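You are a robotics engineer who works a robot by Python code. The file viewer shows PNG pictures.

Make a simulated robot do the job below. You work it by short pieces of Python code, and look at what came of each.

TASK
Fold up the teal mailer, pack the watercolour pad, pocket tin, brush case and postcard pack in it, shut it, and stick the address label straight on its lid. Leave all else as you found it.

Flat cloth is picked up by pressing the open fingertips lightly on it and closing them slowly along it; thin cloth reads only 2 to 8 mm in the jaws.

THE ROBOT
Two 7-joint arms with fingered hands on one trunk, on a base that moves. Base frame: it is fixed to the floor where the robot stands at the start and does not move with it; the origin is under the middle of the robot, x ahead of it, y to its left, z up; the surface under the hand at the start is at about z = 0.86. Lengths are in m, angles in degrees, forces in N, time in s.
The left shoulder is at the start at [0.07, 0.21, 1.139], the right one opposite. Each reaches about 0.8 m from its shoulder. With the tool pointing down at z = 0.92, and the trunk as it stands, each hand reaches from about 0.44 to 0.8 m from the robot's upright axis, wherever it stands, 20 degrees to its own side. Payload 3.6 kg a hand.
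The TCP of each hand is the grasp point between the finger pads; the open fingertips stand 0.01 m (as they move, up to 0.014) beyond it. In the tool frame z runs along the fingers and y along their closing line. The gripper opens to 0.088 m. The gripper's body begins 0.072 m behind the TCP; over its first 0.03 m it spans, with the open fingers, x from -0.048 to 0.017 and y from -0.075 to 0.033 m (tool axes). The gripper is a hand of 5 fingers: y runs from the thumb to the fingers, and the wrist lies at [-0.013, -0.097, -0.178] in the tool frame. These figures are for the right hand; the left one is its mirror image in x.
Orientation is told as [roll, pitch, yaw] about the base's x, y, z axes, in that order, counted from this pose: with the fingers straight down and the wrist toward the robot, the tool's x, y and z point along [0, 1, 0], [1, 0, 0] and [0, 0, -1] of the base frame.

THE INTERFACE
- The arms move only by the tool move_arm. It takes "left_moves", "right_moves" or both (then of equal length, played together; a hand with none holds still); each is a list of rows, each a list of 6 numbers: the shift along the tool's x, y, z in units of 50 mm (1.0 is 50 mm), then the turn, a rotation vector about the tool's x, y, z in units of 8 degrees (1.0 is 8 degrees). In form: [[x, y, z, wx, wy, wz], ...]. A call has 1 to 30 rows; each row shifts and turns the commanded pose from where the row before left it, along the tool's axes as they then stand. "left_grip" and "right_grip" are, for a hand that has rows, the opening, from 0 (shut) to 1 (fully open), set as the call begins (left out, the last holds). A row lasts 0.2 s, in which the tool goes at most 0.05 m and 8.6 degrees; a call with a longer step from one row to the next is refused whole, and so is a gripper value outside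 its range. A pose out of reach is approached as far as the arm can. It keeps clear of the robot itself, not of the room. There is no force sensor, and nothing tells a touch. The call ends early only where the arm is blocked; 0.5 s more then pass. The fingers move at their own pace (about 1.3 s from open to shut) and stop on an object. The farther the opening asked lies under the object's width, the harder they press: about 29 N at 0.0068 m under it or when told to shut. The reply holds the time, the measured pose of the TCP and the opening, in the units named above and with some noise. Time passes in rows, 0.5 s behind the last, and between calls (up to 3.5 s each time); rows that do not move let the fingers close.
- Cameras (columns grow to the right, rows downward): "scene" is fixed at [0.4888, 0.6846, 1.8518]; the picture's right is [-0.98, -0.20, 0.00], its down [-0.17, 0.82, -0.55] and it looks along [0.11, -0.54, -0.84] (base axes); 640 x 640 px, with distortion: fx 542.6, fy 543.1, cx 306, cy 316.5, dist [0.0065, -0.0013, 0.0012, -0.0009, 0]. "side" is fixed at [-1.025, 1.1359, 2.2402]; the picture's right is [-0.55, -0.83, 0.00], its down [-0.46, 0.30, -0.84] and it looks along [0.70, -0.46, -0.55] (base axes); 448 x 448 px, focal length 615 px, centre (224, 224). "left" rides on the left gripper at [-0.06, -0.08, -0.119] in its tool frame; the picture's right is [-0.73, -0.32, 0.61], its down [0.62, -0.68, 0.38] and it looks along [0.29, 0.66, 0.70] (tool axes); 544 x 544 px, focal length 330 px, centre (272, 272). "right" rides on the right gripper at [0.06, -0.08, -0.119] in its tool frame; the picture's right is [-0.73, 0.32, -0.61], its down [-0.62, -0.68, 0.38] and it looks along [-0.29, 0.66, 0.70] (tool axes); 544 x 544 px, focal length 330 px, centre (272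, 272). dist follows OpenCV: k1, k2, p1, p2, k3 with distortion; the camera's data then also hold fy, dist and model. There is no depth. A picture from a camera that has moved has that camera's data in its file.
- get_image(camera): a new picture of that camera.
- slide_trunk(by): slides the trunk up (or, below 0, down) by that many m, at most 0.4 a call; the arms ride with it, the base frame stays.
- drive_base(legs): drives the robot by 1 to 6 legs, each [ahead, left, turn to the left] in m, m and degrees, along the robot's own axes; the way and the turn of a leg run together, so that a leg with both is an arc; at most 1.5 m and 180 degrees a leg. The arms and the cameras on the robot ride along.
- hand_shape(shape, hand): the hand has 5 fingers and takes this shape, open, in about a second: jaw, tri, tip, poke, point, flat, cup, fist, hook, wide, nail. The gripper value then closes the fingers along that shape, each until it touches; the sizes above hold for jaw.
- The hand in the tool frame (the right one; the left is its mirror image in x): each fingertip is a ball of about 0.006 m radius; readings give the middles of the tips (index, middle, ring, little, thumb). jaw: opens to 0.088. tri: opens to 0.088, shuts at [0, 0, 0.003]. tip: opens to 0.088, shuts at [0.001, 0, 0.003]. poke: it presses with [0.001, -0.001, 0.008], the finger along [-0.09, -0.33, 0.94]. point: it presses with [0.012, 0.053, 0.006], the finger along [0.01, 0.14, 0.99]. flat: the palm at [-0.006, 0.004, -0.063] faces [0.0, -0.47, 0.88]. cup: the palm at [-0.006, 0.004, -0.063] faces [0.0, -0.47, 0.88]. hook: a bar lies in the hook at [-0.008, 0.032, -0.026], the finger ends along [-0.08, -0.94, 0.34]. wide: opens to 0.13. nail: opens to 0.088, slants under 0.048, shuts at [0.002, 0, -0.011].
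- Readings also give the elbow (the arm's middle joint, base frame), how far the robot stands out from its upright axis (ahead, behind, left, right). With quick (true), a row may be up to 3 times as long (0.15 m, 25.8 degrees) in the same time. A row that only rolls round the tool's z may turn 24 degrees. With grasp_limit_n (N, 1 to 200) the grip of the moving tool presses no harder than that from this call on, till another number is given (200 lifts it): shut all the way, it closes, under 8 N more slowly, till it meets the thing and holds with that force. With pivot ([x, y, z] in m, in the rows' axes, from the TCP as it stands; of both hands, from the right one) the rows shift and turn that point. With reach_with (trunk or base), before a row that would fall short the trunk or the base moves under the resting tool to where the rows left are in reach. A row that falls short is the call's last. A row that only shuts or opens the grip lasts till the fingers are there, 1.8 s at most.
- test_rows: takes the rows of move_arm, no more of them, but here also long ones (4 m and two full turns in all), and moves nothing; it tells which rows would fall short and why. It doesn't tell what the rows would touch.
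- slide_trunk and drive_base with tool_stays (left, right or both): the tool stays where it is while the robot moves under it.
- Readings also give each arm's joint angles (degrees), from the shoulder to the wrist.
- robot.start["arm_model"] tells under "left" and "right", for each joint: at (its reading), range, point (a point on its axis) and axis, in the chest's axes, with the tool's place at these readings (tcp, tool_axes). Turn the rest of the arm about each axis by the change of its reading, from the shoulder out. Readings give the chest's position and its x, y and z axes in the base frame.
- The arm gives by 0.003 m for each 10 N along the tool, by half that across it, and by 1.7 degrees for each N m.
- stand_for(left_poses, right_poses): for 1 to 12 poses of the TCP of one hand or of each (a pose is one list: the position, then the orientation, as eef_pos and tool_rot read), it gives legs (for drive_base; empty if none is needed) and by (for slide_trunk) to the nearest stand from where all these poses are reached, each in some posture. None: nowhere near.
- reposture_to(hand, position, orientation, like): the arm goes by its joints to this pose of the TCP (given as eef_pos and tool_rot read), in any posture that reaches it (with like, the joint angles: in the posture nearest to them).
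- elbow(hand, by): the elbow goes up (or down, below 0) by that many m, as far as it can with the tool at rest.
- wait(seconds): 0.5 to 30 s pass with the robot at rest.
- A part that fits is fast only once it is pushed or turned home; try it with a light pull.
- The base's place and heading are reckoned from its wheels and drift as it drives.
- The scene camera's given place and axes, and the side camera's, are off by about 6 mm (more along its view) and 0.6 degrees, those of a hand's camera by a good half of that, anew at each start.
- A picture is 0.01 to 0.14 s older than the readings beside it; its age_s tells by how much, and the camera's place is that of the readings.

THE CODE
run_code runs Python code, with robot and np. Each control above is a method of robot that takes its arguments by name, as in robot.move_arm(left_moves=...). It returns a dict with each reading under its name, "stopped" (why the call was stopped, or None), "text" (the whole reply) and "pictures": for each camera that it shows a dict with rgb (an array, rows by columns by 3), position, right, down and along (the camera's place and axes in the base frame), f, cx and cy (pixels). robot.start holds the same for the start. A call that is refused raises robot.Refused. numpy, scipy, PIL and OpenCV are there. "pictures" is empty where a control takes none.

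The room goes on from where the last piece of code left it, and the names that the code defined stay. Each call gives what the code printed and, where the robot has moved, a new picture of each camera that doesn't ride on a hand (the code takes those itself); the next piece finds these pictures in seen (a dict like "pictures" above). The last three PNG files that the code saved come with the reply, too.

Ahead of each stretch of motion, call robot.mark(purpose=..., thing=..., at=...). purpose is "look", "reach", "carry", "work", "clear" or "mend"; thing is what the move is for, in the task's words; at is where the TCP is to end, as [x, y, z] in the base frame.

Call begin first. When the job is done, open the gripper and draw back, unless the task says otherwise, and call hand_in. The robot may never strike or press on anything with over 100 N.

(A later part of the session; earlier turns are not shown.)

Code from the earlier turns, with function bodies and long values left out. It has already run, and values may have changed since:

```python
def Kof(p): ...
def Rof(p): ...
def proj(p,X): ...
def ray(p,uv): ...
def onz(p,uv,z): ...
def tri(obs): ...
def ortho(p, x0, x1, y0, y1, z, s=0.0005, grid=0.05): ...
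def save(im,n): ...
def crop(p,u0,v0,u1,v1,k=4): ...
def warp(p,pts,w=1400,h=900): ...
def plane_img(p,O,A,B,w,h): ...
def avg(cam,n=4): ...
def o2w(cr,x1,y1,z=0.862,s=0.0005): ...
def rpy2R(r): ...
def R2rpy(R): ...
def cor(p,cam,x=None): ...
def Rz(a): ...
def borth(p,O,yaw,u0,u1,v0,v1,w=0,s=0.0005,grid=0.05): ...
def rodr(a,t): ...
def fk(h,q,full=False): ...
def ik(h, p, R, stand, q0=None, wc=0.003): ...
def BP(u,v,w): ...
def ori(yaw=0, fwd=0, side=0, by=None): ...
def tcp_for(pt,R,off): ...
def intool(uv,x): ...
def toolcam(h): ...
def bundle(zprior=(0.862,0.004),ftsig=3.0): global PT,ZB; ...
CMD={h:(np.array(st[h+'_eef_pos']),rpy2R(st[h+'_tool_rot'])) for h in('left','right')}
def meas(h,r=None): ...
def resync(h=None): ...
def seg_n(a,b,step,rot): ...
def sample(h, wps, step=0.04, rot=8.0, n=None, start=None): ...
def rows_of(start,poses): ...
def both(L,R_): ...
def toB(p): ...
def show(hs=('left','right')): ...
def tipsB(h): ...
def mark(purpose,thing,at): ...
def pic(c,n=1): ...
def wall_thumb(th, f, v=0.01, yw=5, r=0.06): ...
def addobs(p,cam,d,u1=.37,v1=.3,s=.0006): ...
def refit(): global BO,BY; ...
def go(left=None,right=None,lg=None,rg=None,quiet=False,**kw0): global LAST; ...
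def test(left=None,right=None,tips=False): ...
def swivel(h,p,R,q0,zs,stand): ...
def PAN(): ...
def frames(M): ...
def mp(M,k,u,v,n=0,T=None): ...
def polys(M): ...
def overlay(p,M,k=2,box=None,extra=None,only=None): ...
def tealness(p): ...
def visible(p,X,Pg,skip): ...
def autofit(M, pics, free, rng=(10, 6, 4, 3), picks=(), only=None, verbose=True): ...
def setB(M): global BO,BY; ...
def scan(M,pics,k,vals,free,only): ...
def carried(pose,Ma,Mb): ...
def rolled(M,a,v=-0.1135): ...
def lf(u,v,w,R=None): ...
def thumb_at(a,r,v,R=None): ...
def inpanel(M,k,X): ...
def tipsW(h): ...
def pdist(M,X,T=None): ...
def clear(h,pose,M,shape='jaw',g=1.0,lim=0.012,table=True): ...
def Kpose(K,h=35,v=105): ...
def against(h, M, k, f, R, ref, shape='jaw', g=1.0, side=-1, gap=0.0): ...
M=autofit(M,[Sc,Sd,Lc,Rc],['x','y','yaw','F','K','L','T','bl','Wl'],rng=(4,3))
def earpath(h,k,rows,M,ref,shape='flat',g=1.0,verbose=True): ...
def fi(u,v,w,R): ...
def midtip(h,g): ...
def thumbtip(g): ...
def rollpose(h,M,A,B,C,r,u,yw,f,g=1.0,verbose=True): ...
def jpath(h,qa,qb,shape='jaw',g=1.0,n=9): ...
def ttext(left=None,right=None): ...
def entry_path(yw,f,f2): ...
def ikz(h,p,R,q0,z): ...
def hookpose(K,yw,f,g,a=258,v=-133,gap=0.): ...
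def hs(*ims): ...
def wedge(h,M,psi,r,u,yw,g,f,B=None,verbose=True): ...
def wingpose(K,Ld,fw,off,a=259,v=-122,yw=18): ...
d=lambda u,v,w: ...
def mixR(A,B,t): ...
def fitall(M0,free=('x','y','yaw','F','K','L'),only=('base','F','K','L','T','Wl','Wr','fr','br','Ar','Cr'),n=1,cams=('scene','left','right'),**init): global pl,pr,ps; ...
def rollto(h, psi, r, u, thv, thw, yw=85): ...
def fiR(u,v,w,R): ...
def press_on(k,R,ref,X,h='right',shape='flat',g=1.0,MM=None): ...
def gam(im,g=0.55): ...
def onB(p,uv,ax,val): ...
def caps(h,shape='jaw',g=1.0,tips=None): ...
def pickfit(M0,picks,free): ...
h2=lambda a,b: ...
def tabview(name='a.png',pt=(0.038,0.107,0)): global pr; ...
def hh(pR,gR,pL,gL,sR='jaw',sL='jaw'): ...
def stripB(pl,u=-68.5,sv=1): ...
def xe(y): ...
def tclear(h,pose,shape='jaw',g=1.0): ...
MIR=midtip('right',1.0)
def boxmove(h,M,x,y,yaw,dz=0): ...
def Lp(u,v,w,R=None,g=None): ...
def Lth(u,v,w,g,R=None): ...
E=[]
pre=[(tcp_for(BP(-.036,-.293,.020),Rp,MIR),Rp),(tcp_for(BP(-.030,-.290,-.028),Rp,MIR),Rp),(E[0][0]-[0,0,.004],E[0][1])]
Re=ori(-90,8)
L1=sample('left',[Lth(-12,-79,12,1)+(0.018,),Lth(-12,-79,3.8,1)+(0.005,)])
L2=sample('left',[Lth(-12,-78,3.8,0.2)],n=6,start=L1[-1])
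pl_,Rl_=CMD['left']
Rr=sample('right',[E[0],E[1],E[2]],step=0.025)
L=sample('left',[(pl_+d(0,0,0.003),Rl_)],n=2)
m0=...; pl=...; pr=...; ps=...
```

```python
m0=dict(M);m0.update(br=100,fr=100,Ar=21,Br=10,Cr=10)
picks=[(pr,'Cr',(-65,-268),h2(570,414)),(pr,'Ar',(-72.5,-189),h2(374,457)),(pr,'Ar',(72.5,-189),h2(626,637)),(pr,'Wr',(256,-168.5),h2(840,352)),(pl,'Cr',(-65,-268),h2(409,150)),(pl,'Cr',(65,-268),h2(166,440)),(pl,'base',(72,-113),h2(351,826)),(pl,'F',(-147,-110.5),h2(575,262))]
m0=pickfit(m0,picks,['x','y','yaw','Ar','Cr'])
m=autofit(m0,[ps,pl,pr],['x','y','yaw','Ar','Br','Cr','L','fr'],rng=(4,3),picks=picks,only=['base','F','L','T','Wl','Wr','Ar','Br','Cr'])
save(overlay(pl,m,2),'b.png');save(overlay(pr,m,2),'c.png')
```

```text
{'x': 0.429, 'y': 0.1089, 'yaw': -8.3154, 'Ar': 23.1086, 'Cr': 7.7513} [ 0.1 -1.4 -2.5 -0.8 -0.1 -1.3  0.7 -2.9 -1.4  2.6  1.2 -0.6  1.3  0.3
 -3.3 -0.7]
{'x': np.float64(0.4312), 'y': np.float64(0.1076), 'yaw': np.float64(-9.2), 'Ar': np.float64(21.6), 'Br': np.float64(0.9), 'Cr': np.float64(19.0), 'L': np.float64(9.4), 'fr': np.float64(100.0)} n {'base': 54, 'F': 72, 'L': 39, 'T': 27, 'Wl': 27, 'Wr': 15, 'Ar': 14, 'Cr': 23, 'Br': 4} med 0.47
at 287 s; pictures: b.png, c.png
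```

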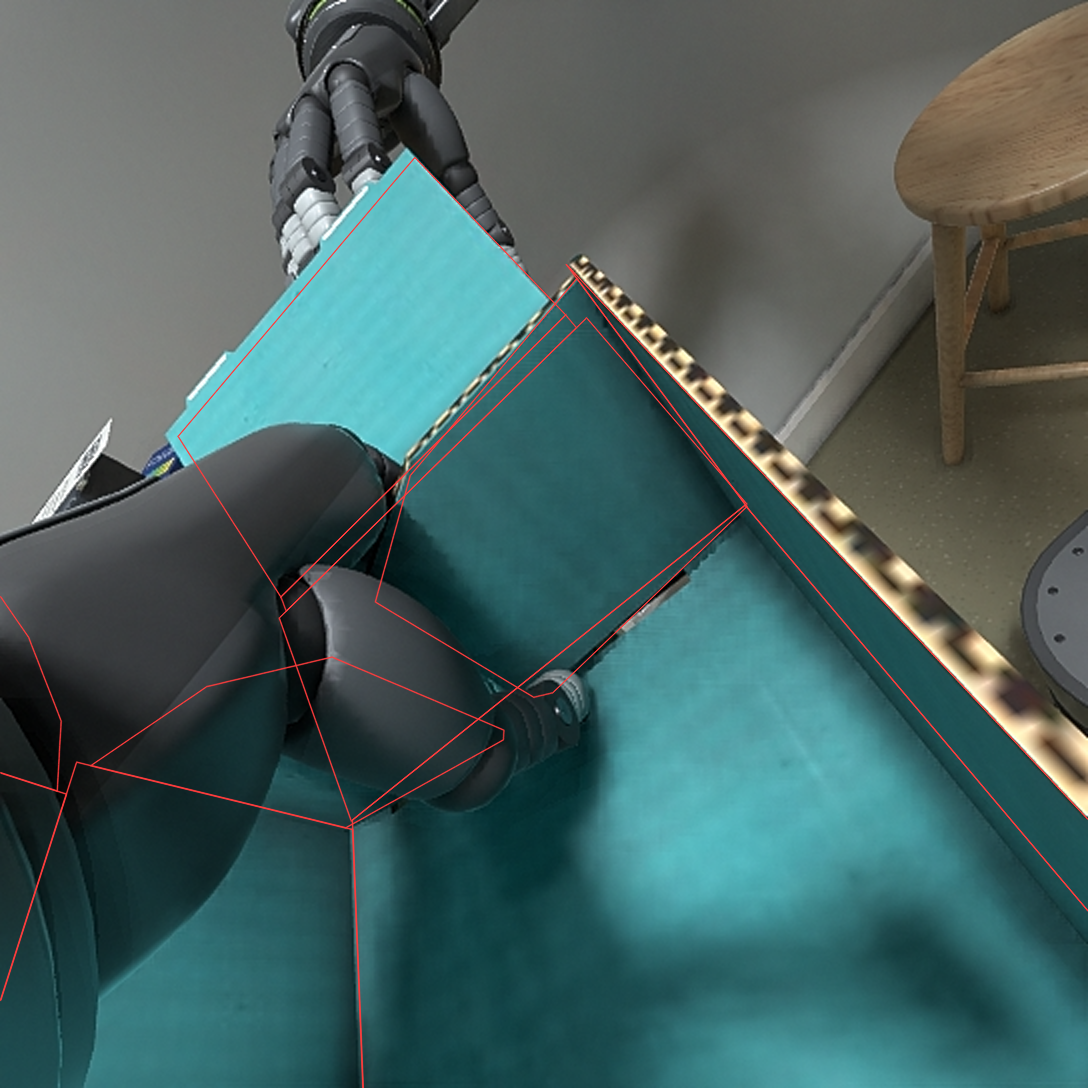

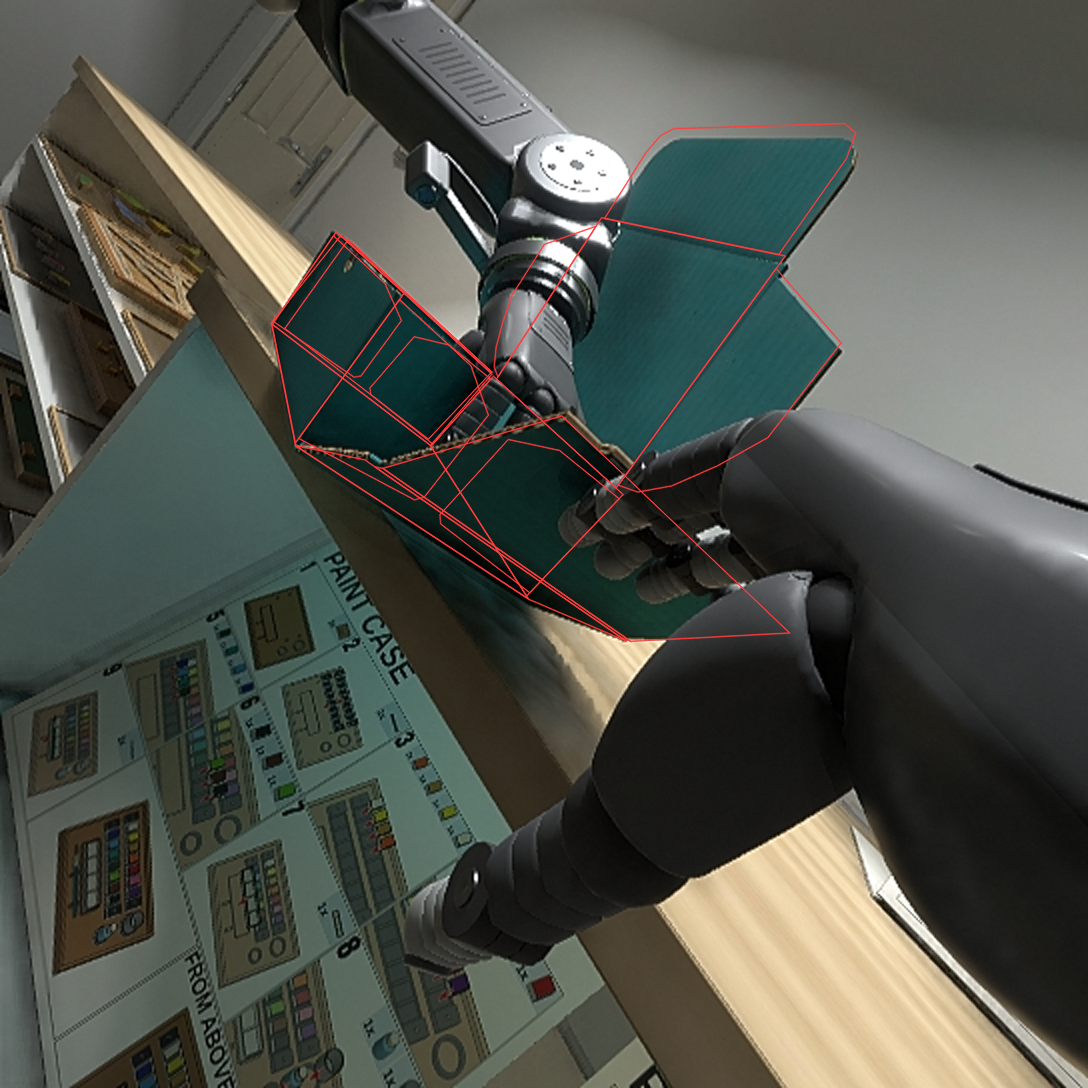

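```python
M.update(m);M.update(x=0.4305,y=0.108,yaw=-9.0,L=8,Br=10,Cr=10);setB(M);show()
print(np.round(tipsB('right')*1000,1))
rowsE=[(28,10,10,46,-20,73,39),(37,10,10,36,-17,76,41),(48,11,11,33,-13,79,43),(59,12,12,33,-10,82,45)]
E=[]
for r_ in rowsE:
    pz=rollpose('right',M,*r_);E.append(pz);print('   table',tclear('right',pz),hh(pz,1,meas('left'),.13))
m1=dict(M);m1.update(Ar=59,Br=12,Cr=12);print(clear('left',meas('left'),m1,'jaw',.13,lim=.03))
Rr=sample('right',E,step=0.02);print(len(Rr))
if test(None,Rr):
    go(None,Rr,quiet=True);show();print(np.round(tipsB('left')*1000,1))
    pl=pic('left',1);pr=pic('right',1);ps=pic('scene',1)
    save(overlay(pl,m1,2),'b.png');save(overlay(pr,m1,2),'c.png')
```

```text
left B [-12.2 -99.    9.7] err mm [0.5 0.1 2.7] deg [ 0.3  0.1 -0. ] w 0.012 q [50, 37, -76, 101, 90, -52, -51]
right B [ -46.2 -281.4   30.4] err mm [ 0.5  0.7 -0.4] deg [-0.   0.1 -0.4] w 0.0793 q [-29, 42, -1, 120, 111, -41, -83]
t 286.3 chest [0.0012, -0.0009, 1.2388] stopped None
[[ -37.8 -242.    60.4]
 [ -23.  -245.5   59.4]
 [ -10.7 -251.6   61.2]
 [  -2.8 -268.9   72.5]
 [ -59.6 -316.7   -1.7]]
(28, 10, 10) mid [ -20. -223.   67.] th [ -52. -295.    5.] index [-34.0, -240.0, -7.0] Cr:index -0
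   table ring 68 index-indexP 89
(37, 10, 10) mid [ -17. -205.   75.] th [ -44. -277.   11.] index [-31.0, -230.0, -7.0] Cr:index -0
   table thumb 67 index-indexP 75
(48, 11, 11) mid [ -13. -186.   89.] th [ -36. -257.   22.] index [-27.0, -228.0, -7.0] Cr:index -0
   table thumb 56 middle-middleP 64
(59, 12, 12) mid [ -10. -166.  102.] th [ -29. -236.   32.] index [-24.0, -228.0, -7.0] Cr:index -0
   table thumb 50 index-palm 47
base:thumb -1, L:wrist 17, T:wrist 25, br:littleP -6, fr:indexP -2, Ar:middle -0, Br:littleP 27, table:thumb 2
5
left B [ -11.8 -100.1   11.2] err mm [ 0.9 -0.9  4.2] deg [-0.1  0.   0.2] w 0.0053 q [50, 37, -76, 101, 91, -52, -51]
right B [ -24.1 -203.1   67.8] err mm [-0.  -1.3 -0.6] deg [0.2 0.  0.4] w 0.0787 q [-8, 39, -15, 116, 110, -48, -77]
t 290.9 chest [0.0025, -0.0006, 1.2378] stopped None
[[ -17.3 -108.     8.5]
 [  -2.8 -104.8    9.9]
 [  11.9 -104.8   11. ]
 [  24.1 -112.    23.1]
 [ -11.1  -92.7    7.2]]
at 292 s; pictures: scene, side, b.png, c.png
```

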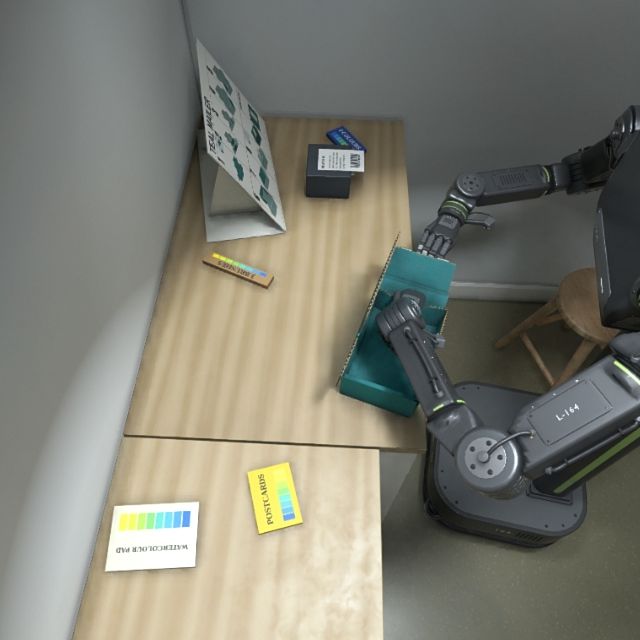

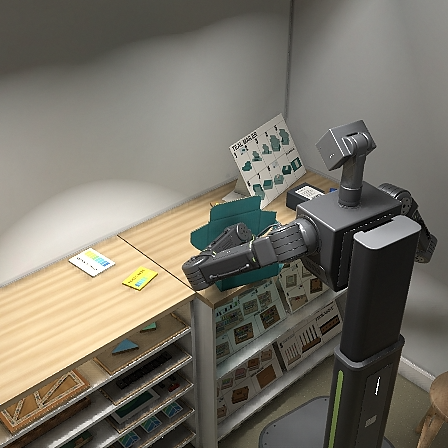

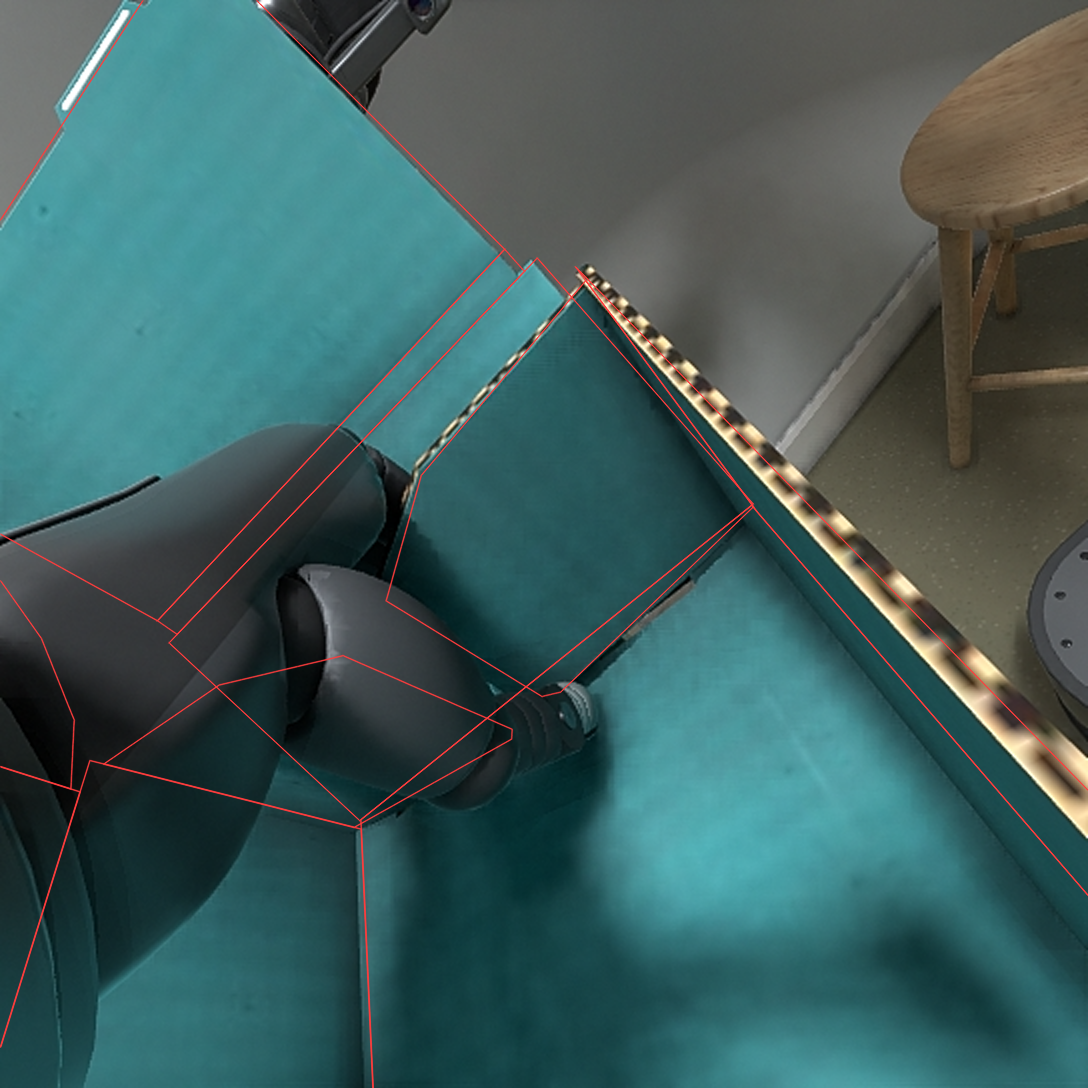

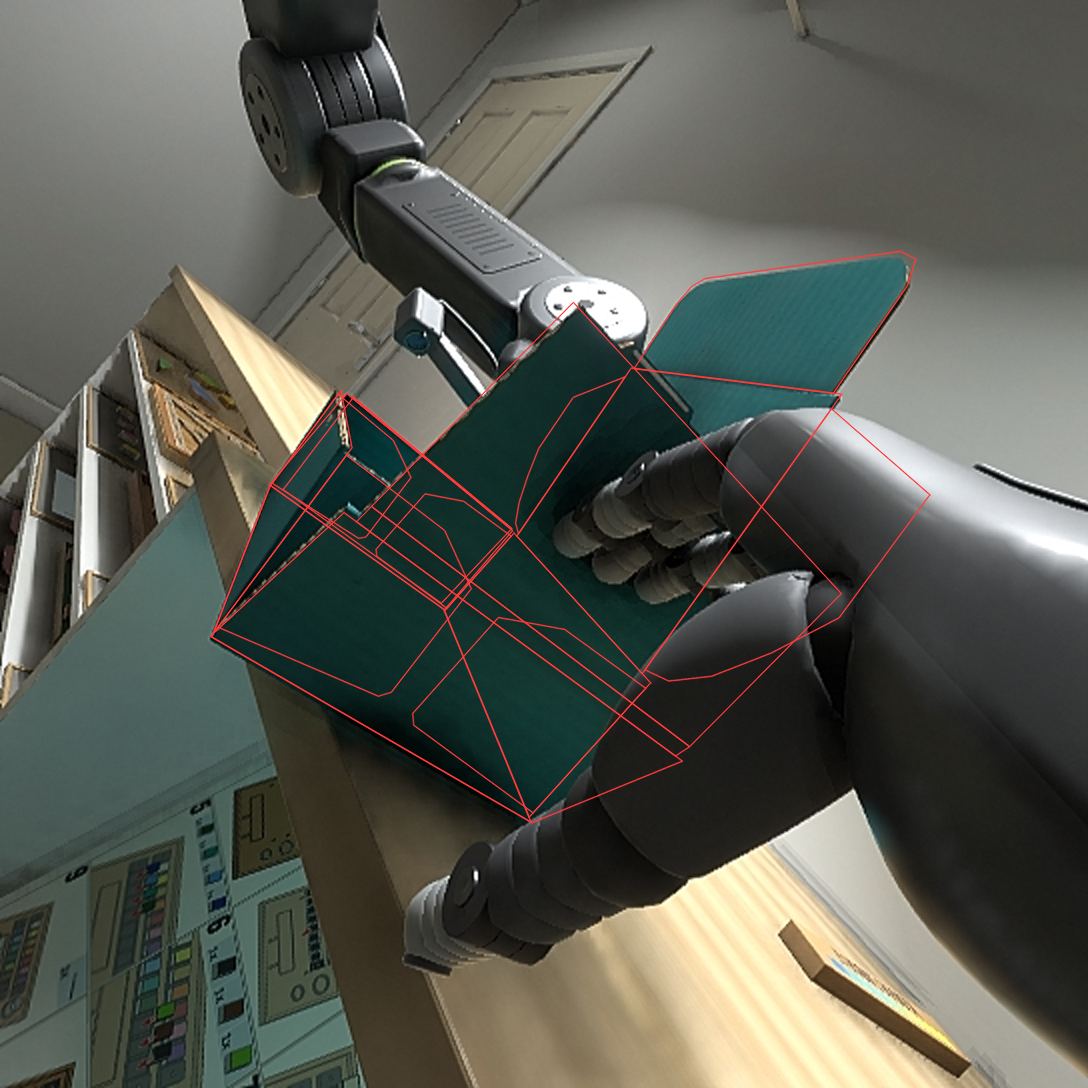

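```python
M.update(Ar=59,Br=12,Cr=12,br=92,fr=92)
gl=0.42
W=[(BP(-.012,-.095,.012),Re,.005),(BP(-.012,-.094,.024),Re,.012),(BP(-.013,-.098,.045),Re,.02),(BP(-.018,-.098,.086),ori(-90,6),.025),(BP(-.026,-.065,.094),ori(-90,4)),(BP(-.024,.020,.075),ori(-90,1)),(BP(-.016,.036,.024),ori(-90,0),.03)]
L=sample('left',W)
for pz in L: print(np.round(toB(pz[0])*1000),clear('left',pz,M,'jaw',gl,lim=.012,table=False))
if test(L,None):
    mark('reach','teal mailer',L[-1][0])
    go(L,None,lg=gl,quiet=True,grasp_limit_n=200);show();print(np.round(tipsB('left')*1000,1))
    pl=pic('left',1);pr=pic('right',1);ps=pic('scene',1)
    save(overlay(pl,M,2),'b.png');save(overlay(pr,M,2),'c.png')
```

```text
[-12. -96.  11.] base:thumb -1, br:littleP -8, fr:indexP -7, Ar:middle -7
[-12. -94.  20.] base:thumb 8, br:littleP -5, fr:indexP -5, Ar:middle -1
[-13. -96.  37.] br:little 2, fr:index 4, Ar:middle 6
[-15. -98.  59.] br:ring 8, fr:index 6
[-18. -98.  84.] 
[-26. -64.  94.] 
[-25. -25.  85.] 
[-24.  13.  77.] 
[-20.  27.  52.] 
[-16.  36.  24.] 
left B [-16.   35.7  23.5] err mm [ 0.  -0.3 -0.5] deg [-0.2  0.  -0. ] w 0.0377 q [51, 53, -72, 104, 97, -61, -61]
right B [ -24.2 -199.4   68.5] err mm [-0.1  2.3  0.1] deg [-0.1  0.2  0.2] w 0.0793 q [-8, 39, -15, 116, 109, -47, -77]
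t 297.2 chest [0.0026, -0.0007, 1.2388] stopped None
[[-20.6  11.   20.6]
 [ -6.5  11.2  21. ]
 [  6.8  10.4  23.6]
 [ 20.3   9.6  33.4]
 [-16.5  61.2  21.9]]
at 298 s; pictures: scene, side, b.png, c.png
```

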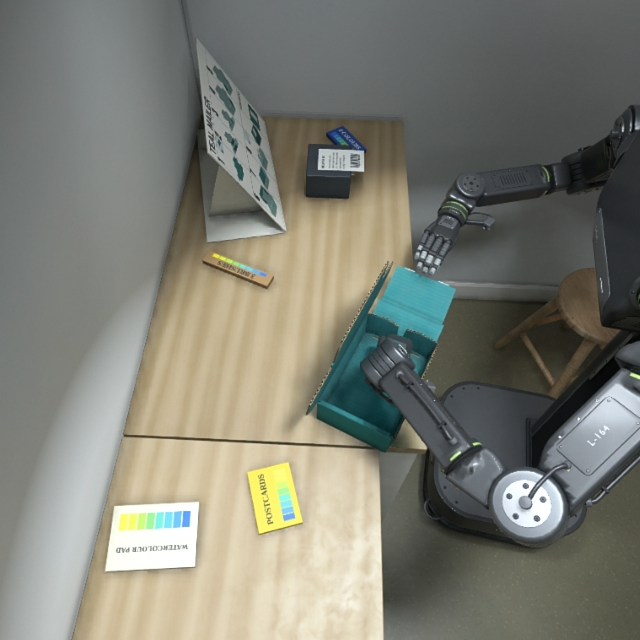

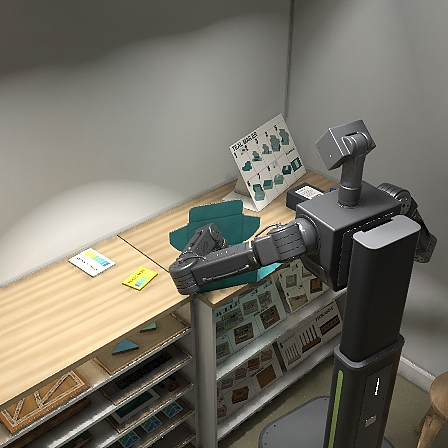

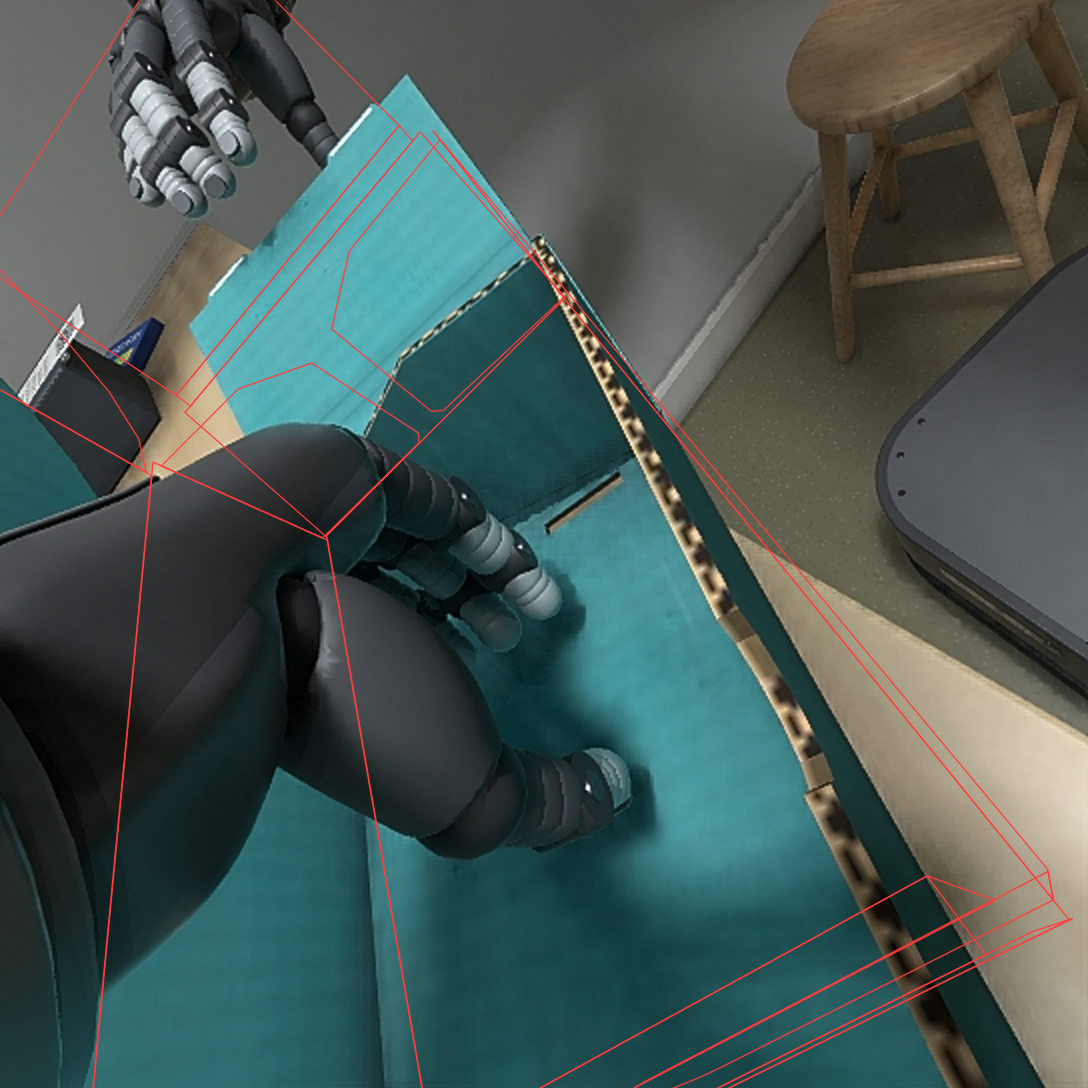

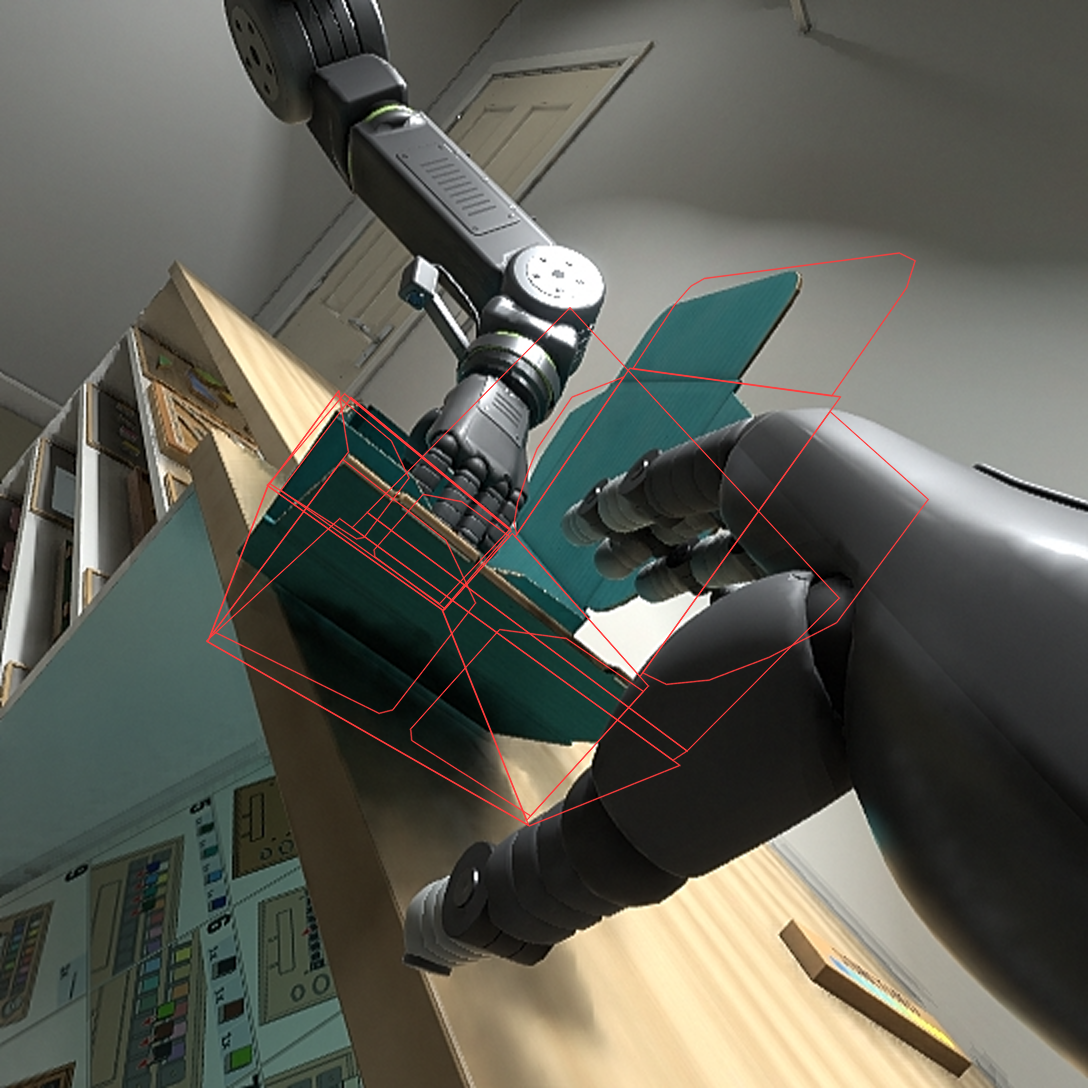

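```python
pl=pic('left',2);pr=pic('right',2);ps=pic('scene',3)
m0=dict(M);m0.update(x=0.46,y=0.17,yaw=-19,Ar=30,Br=6,Cr=6,fr=80,br=80)
picks=[(pl,'Cr',(-65,-268),h2(407,75)),(pl,'Cr',(65,-268),h2(189,327)),(pl,'F',(-147,-110.5),h2(538,241)),(pr,'Ar',(-72.5,-189),h2(266,515)),(pr,'Ar',(72.5,-189),h2(572,745)),(pr,'base',(-72.5,-114),h2(238,551)),(pr,'L',(287,-102.5),h2(741,383)),(ps,'base',(-73,114),np.array([388,450.])),(ps,'base',(73,114),np.array([317,418.]))]
m0=pickfit(m0,picks,['x','y','yaw','Ar','Cr'])
m=autofit(m0,[ps,pl,pr],['x','y','yaw','Ar','Cr','L','fr','br'],rng=(5,3),picks=picks,only=['base','F','K','L','T','Wl','Wr','Ar','Br','Cr','fr','br'])
save(overlay(pl,m,2),'b.png');save(overlay(pr,m,2),'c.png');save(overlay(ps,m,4,(290,240,470,460)),'a.png')
```

```text
{'x': 0.4544, 'y': 0.1837, 'yaw': -15.7277, 'Ar': 29.4908, 'Cr': -5.3253} [-0.2 -0.5  0.8 -1.  -5.4 -1.  -1.4  0.8 -2.1 -3.  -0.2  1.  -1.7 -0.6
 -1.5  3.7 -0.1  1.2]
{'x': np.float64(0.4551), 'y': np.float64(0.182), 'yaw': np.float64(-15.8), 'Ar': np.float64(29.0), 'Cr': np.float64(-4.0), 'L': np.float64(8.2), 'fr': np.float64(57.0), 'br': np.float64(65.3)} n {'base': 52, 'F': 73, 'K': 1, 'L': 64, 'T': 40, 'Wl': 12, 'Wr': 16, 'br': 2, 'fr': 19, 'Ar': 33, 'Cr': 50, 'Br': 1} med 0.48
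at 301 s; pictures: b.png, c.png, a.png
```

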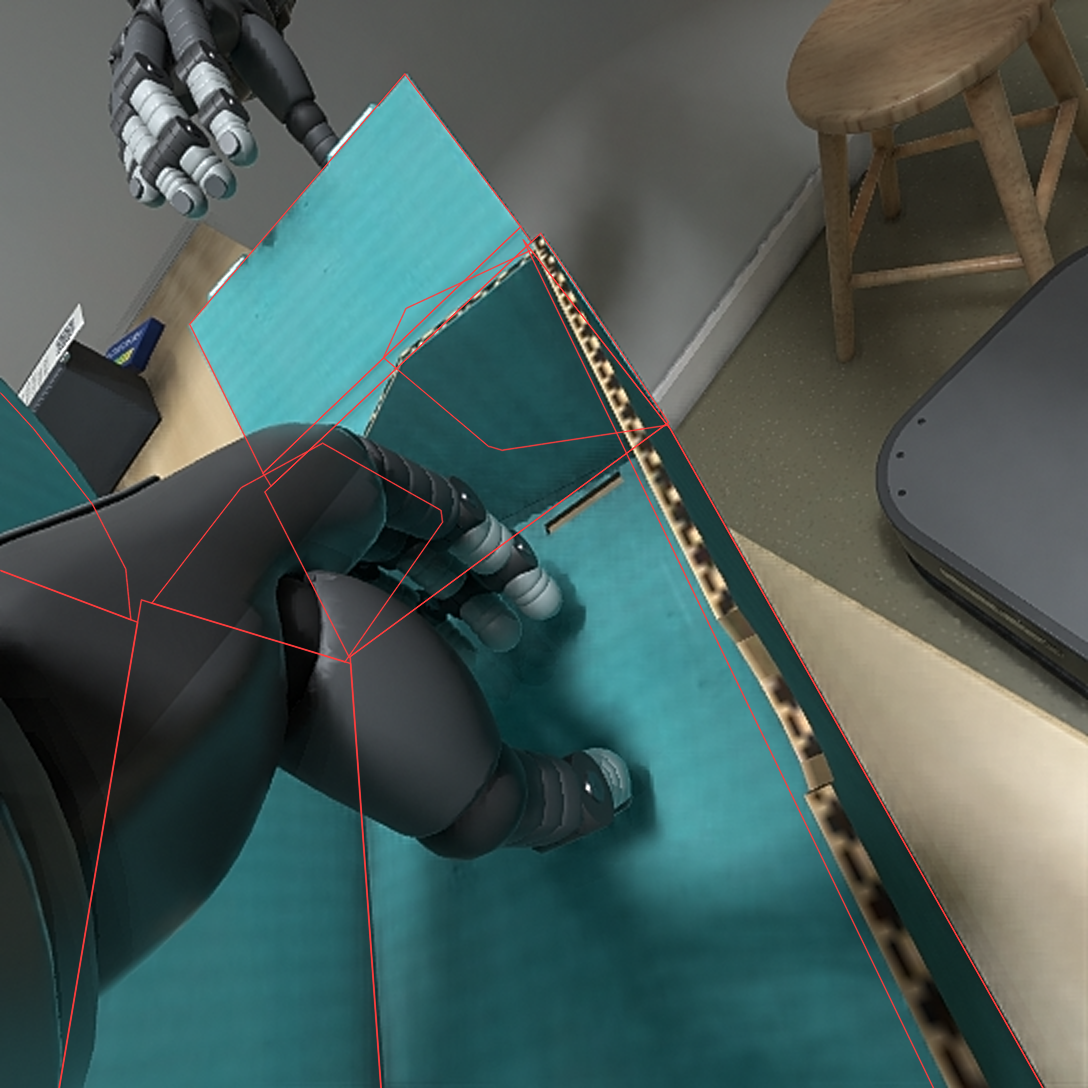

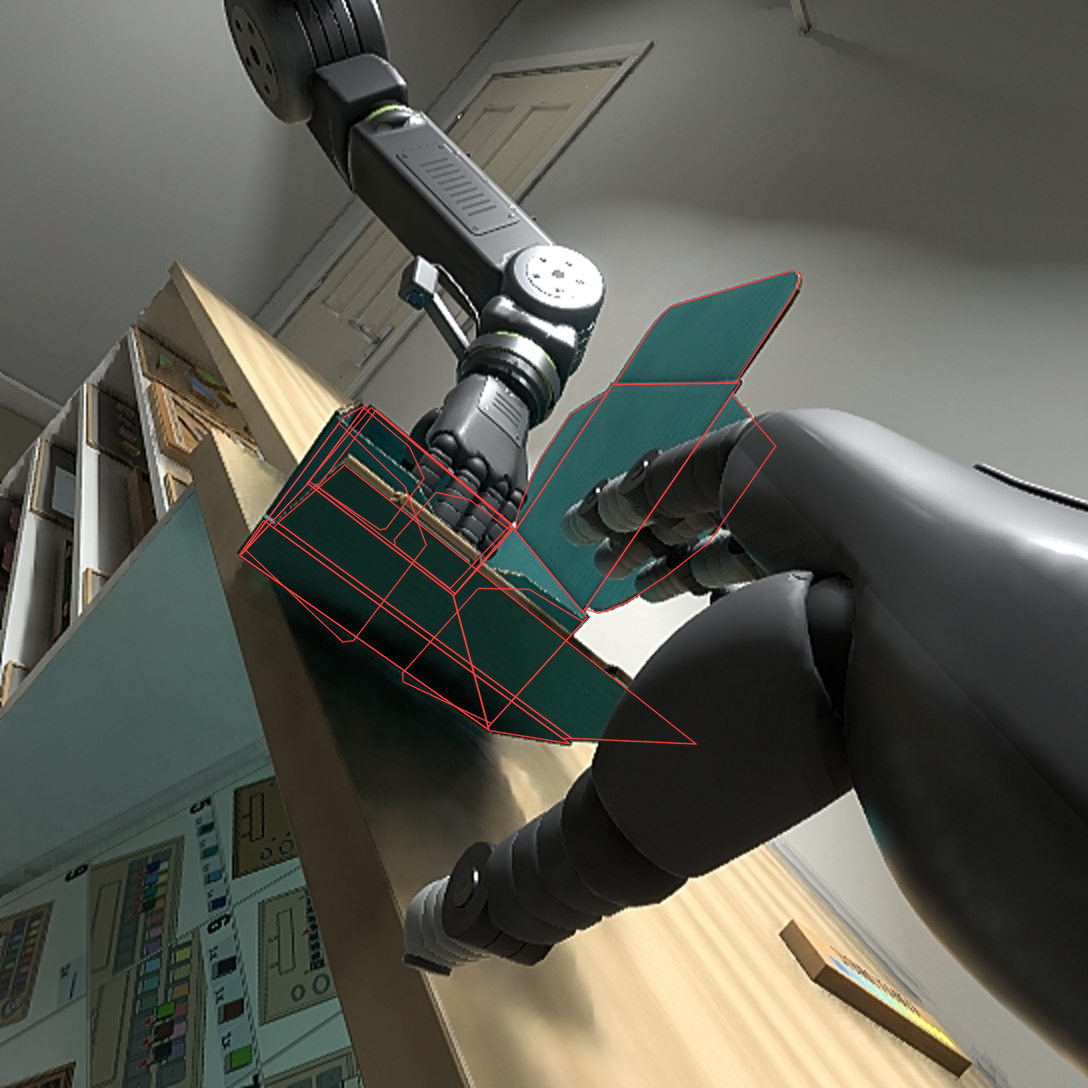

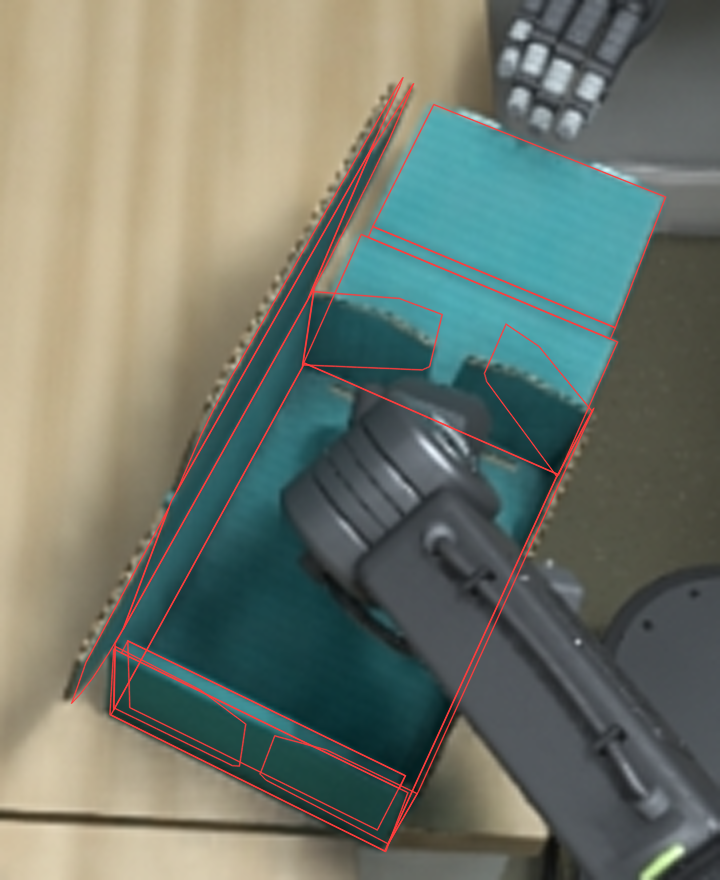

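```python
m0=dict(m);m0.update(fr=84,br=84,Br=1,Cr=1)
pk=[(pl,'fr',(-141,-154),h2(402,357)),(ps,'br',(128,-177.5),np.array([290+436/4,240+345/4])),(ps,'fr',(-128,-177.5),np.array([290+468/4,240+357/4]))]
m0=pickfit(m0,pk,['fr','br'])
M.update(m0);setB(M);show();print(np.round(tipsB('right')*1000));print(np.round(tipsB('left')*1000))
rowsE=[(29,1,1,44,-20,75,39),(37,6,6,36,-17,77,41),(48,10,10,33,-13,79,43),(59,12,12,33,-10,82,45),(72,13,13,33,-7,85,46),(84,17,17,35,-5,87,46)]
E=[]
for r_ in rowsE:
    pz=rollpose('right',M,*r_);E.append(pz);print('   table',tclear('right',pz))
R_=E[0][1]
pre=[(tcp_for(BP(-.020,-.272,.090),R_,MIR),R_),(tcp_for(BP(-.020,-.264,.056),R_,MIR),R_),(E[0][0]+d(0,-.003,-.005),R_)]
Rr=sample('right',pre,step=.02)
for pz in Rr: print(np.round(toB(pz[0]+pz[1]@MIR)*1000),clear('right',pz,M,table=False,lim=.03),tclear('right',pz))
W=[(BP(-.014,.030,.022),ori(-90,0)),(BP(-.014,.032,.0065),ori(-90,0),.008)]
L=sample('left',W,n=len(Rr))
for pz in L: print(np.round(toB(pz[0])*1000),clear('left',pz,M,'jaw',gl,lim=.015,table=False))
print(test(L,Rr+E))
save(overlay(ps,M,4,(290,240,470,460)),'a.png')
```

```text
{'fr': 79.6879, 'br': 82.5647} [-3.9  0.5 -0.  -0.   0.1 -1.8]
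left B [-23.6 -44.3  23.5] err mm [ 0.  -0.3 -0.5] deg [-0.2  0.  -0. ] w 0.0377 q [51, 53, -72, 104, 97, -61, -61]
right B [  -3.7 -278.8   68.5] err mm [-0.3  2.3  0.1] deg [-0.1  0.2  0.2] w 0.0793 q [-8, 39, -15, 116, 109, -47, -77]
t 297.2 chest [0.0026, -0.0007, 1.2388] stopped None
[[  -9. -241.  103.]
 [   6. -241.  101.]
 [  20. -243.  103.]
 [  33. -257.  113.]
 [  -5. -313.   33.]]
[[-25. -69.  21.]
 [-11. -68.  21.]
 [  2. -67.  24.]
 [ 16. -66.  33.]
 [-27. -19.  22.]]
(29, 1, 1) mid [ -20. -228.   53.] th [ -49. -302.   -9.] index [-42.0, -270.0, -8.0] Cr:index -0
   table ring 52
(37, 6, 6) mid [ -17. -208.   70.] th [ -43. -281.    6.] index [-31.0, -230.0, -7.0] Cr:index -0
   table thumb 60
(48, 10, 10) mid [ -13. -187.   88.] th [ -36. -259.   21.] index [-27.0, -228.0, -7.0] Cr:index -0
   table thumb 48
(59, 12, 12) mid [ -10. -166.  102.] th [ -29. -236.   32.] index [-24.0, -228.0, -7.0] Cr:index -0
   table thumb 42
(72, 13, 13) mid [  -7. -140.  111.] th [ -22. -210.   40.] middle [-7.0, -228.0, -7.0] Cr:middle -0
   table thumb 39
(84, 17, 17) mid [  -5. -110.  115.] th [ -18. -180.   44.] middle [-5.0, -230.0, -7.0] Cr:middle -0
   table thumb 40
[  -5. -255.   97.] Cr:index 15 thumb 68
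[ -16. -267.   92.] Cr:index 17 thumb 88
[ -20. -269.   79.] Cr:index 13 ring 82
[ -20. -265.   60.] Cr:index 15 ring 64
[ -20. -250.   52.] Cr:index 12 ring 54
[ -20. -231.   48.] Cr:index 5 ring 47
[-20. -19.  23.] base:middle 14
[-17.   6.  23.] base:middle 13
[-14.  30.  22.] base:middle 12
[-14.  31.  17.] base:middle 7
[-14.  31.  12.] base:middle 2
[-14.  32.   6.] base:middle -3
True
at 303 s; pictures: scene, side, a.png
```

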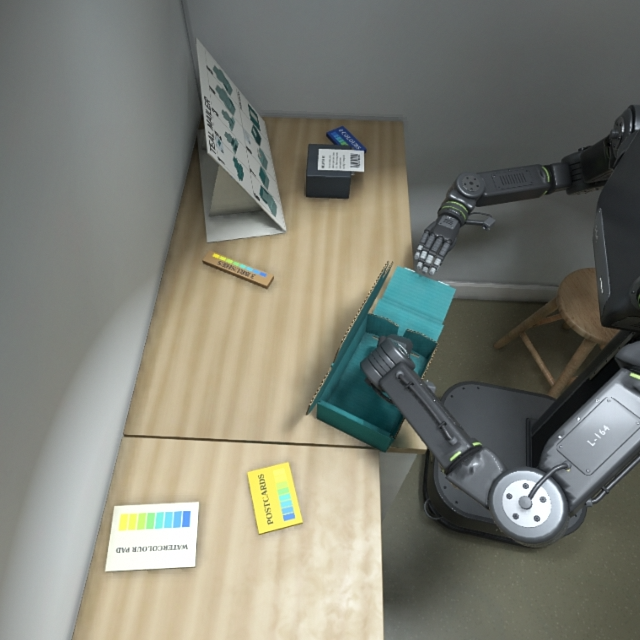

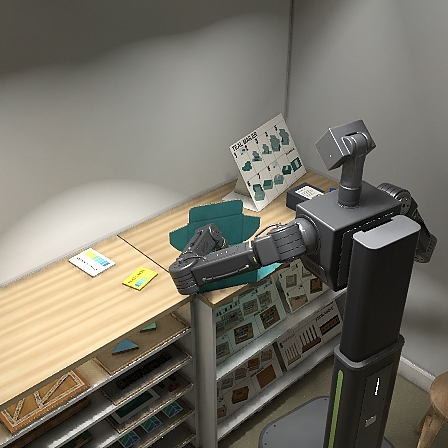

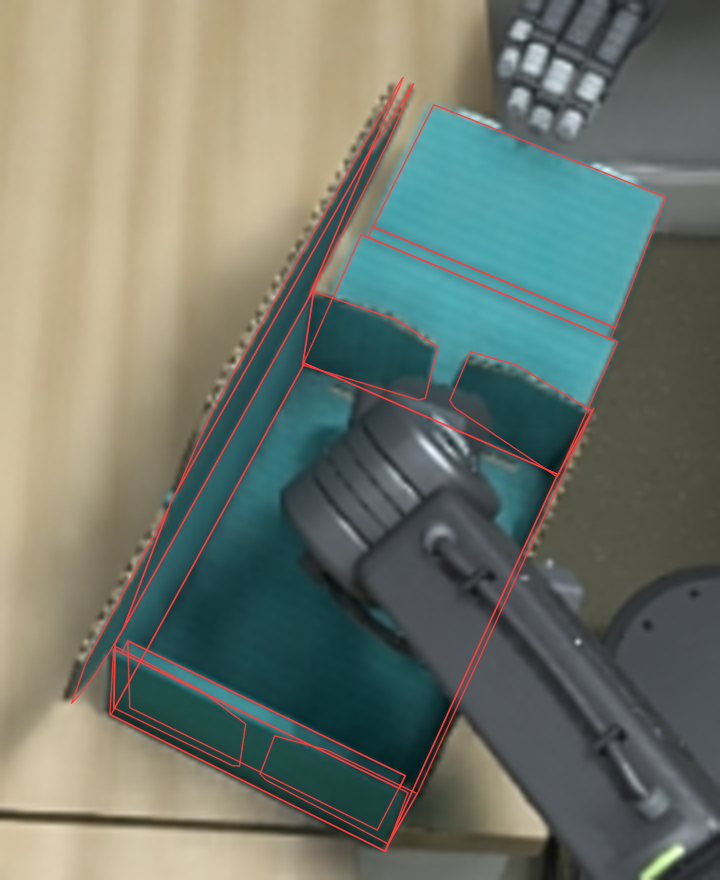

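```python
mark('mend','teal mailer side wall',E[2][0])
ok=go(L,Rr,quiet=True);show()
if ok:
    Rr=sample('right',E[:3],step=0.02)
    go(None,Rr,quiet=True);show()
    pl=pic('left',1);pr=pic('right',1);ps=pic('scene',2)
    m1=dict(M);m1.update(Ar=48,Br=10,Cr=10,fr=86,br=86)
    save(overlay(pl,m1,2),'b.png');save(overlay(pr,m1,2),'c.png')
```

```text
left B [-14.   31.6   8.8] err mm [ 0.  -0.4  2.3] deg [-0.2  0.2 -0.1] w 0.0381 q [53, 53, -70, 88, 106, -70, -83]
right B [ -38.4 -267.9   18.5] err mm [0.8 0.3 0.1] deg [ 0.  -0.1  0.1] w 0.0793 q [-19, 37, -21, 123, 86, -27, -64]
t 305.5 chest [0.0013, -0.0003, 1.2376] stopped None
left B [-13.9  31.6   8.8] err mm [ 0.1 -0.4  2.3] deg [-0.   0.3  0. ] w 0.0379 q [53, 53, -71, 88, 106, -70, -83]
right B [ -28.9 -223.2   56.5] err mm [0.3 0.2 0.3] deg [-0.1 -0.  -0. ] w 0.0794 q [-10, 33, -25, 123, 81, -31, -57]
t 307.3 chest [0.0015, -0.0003, 1.2375] stopped None
at 309 s; pictures: scene, side, b.png, c.png
```

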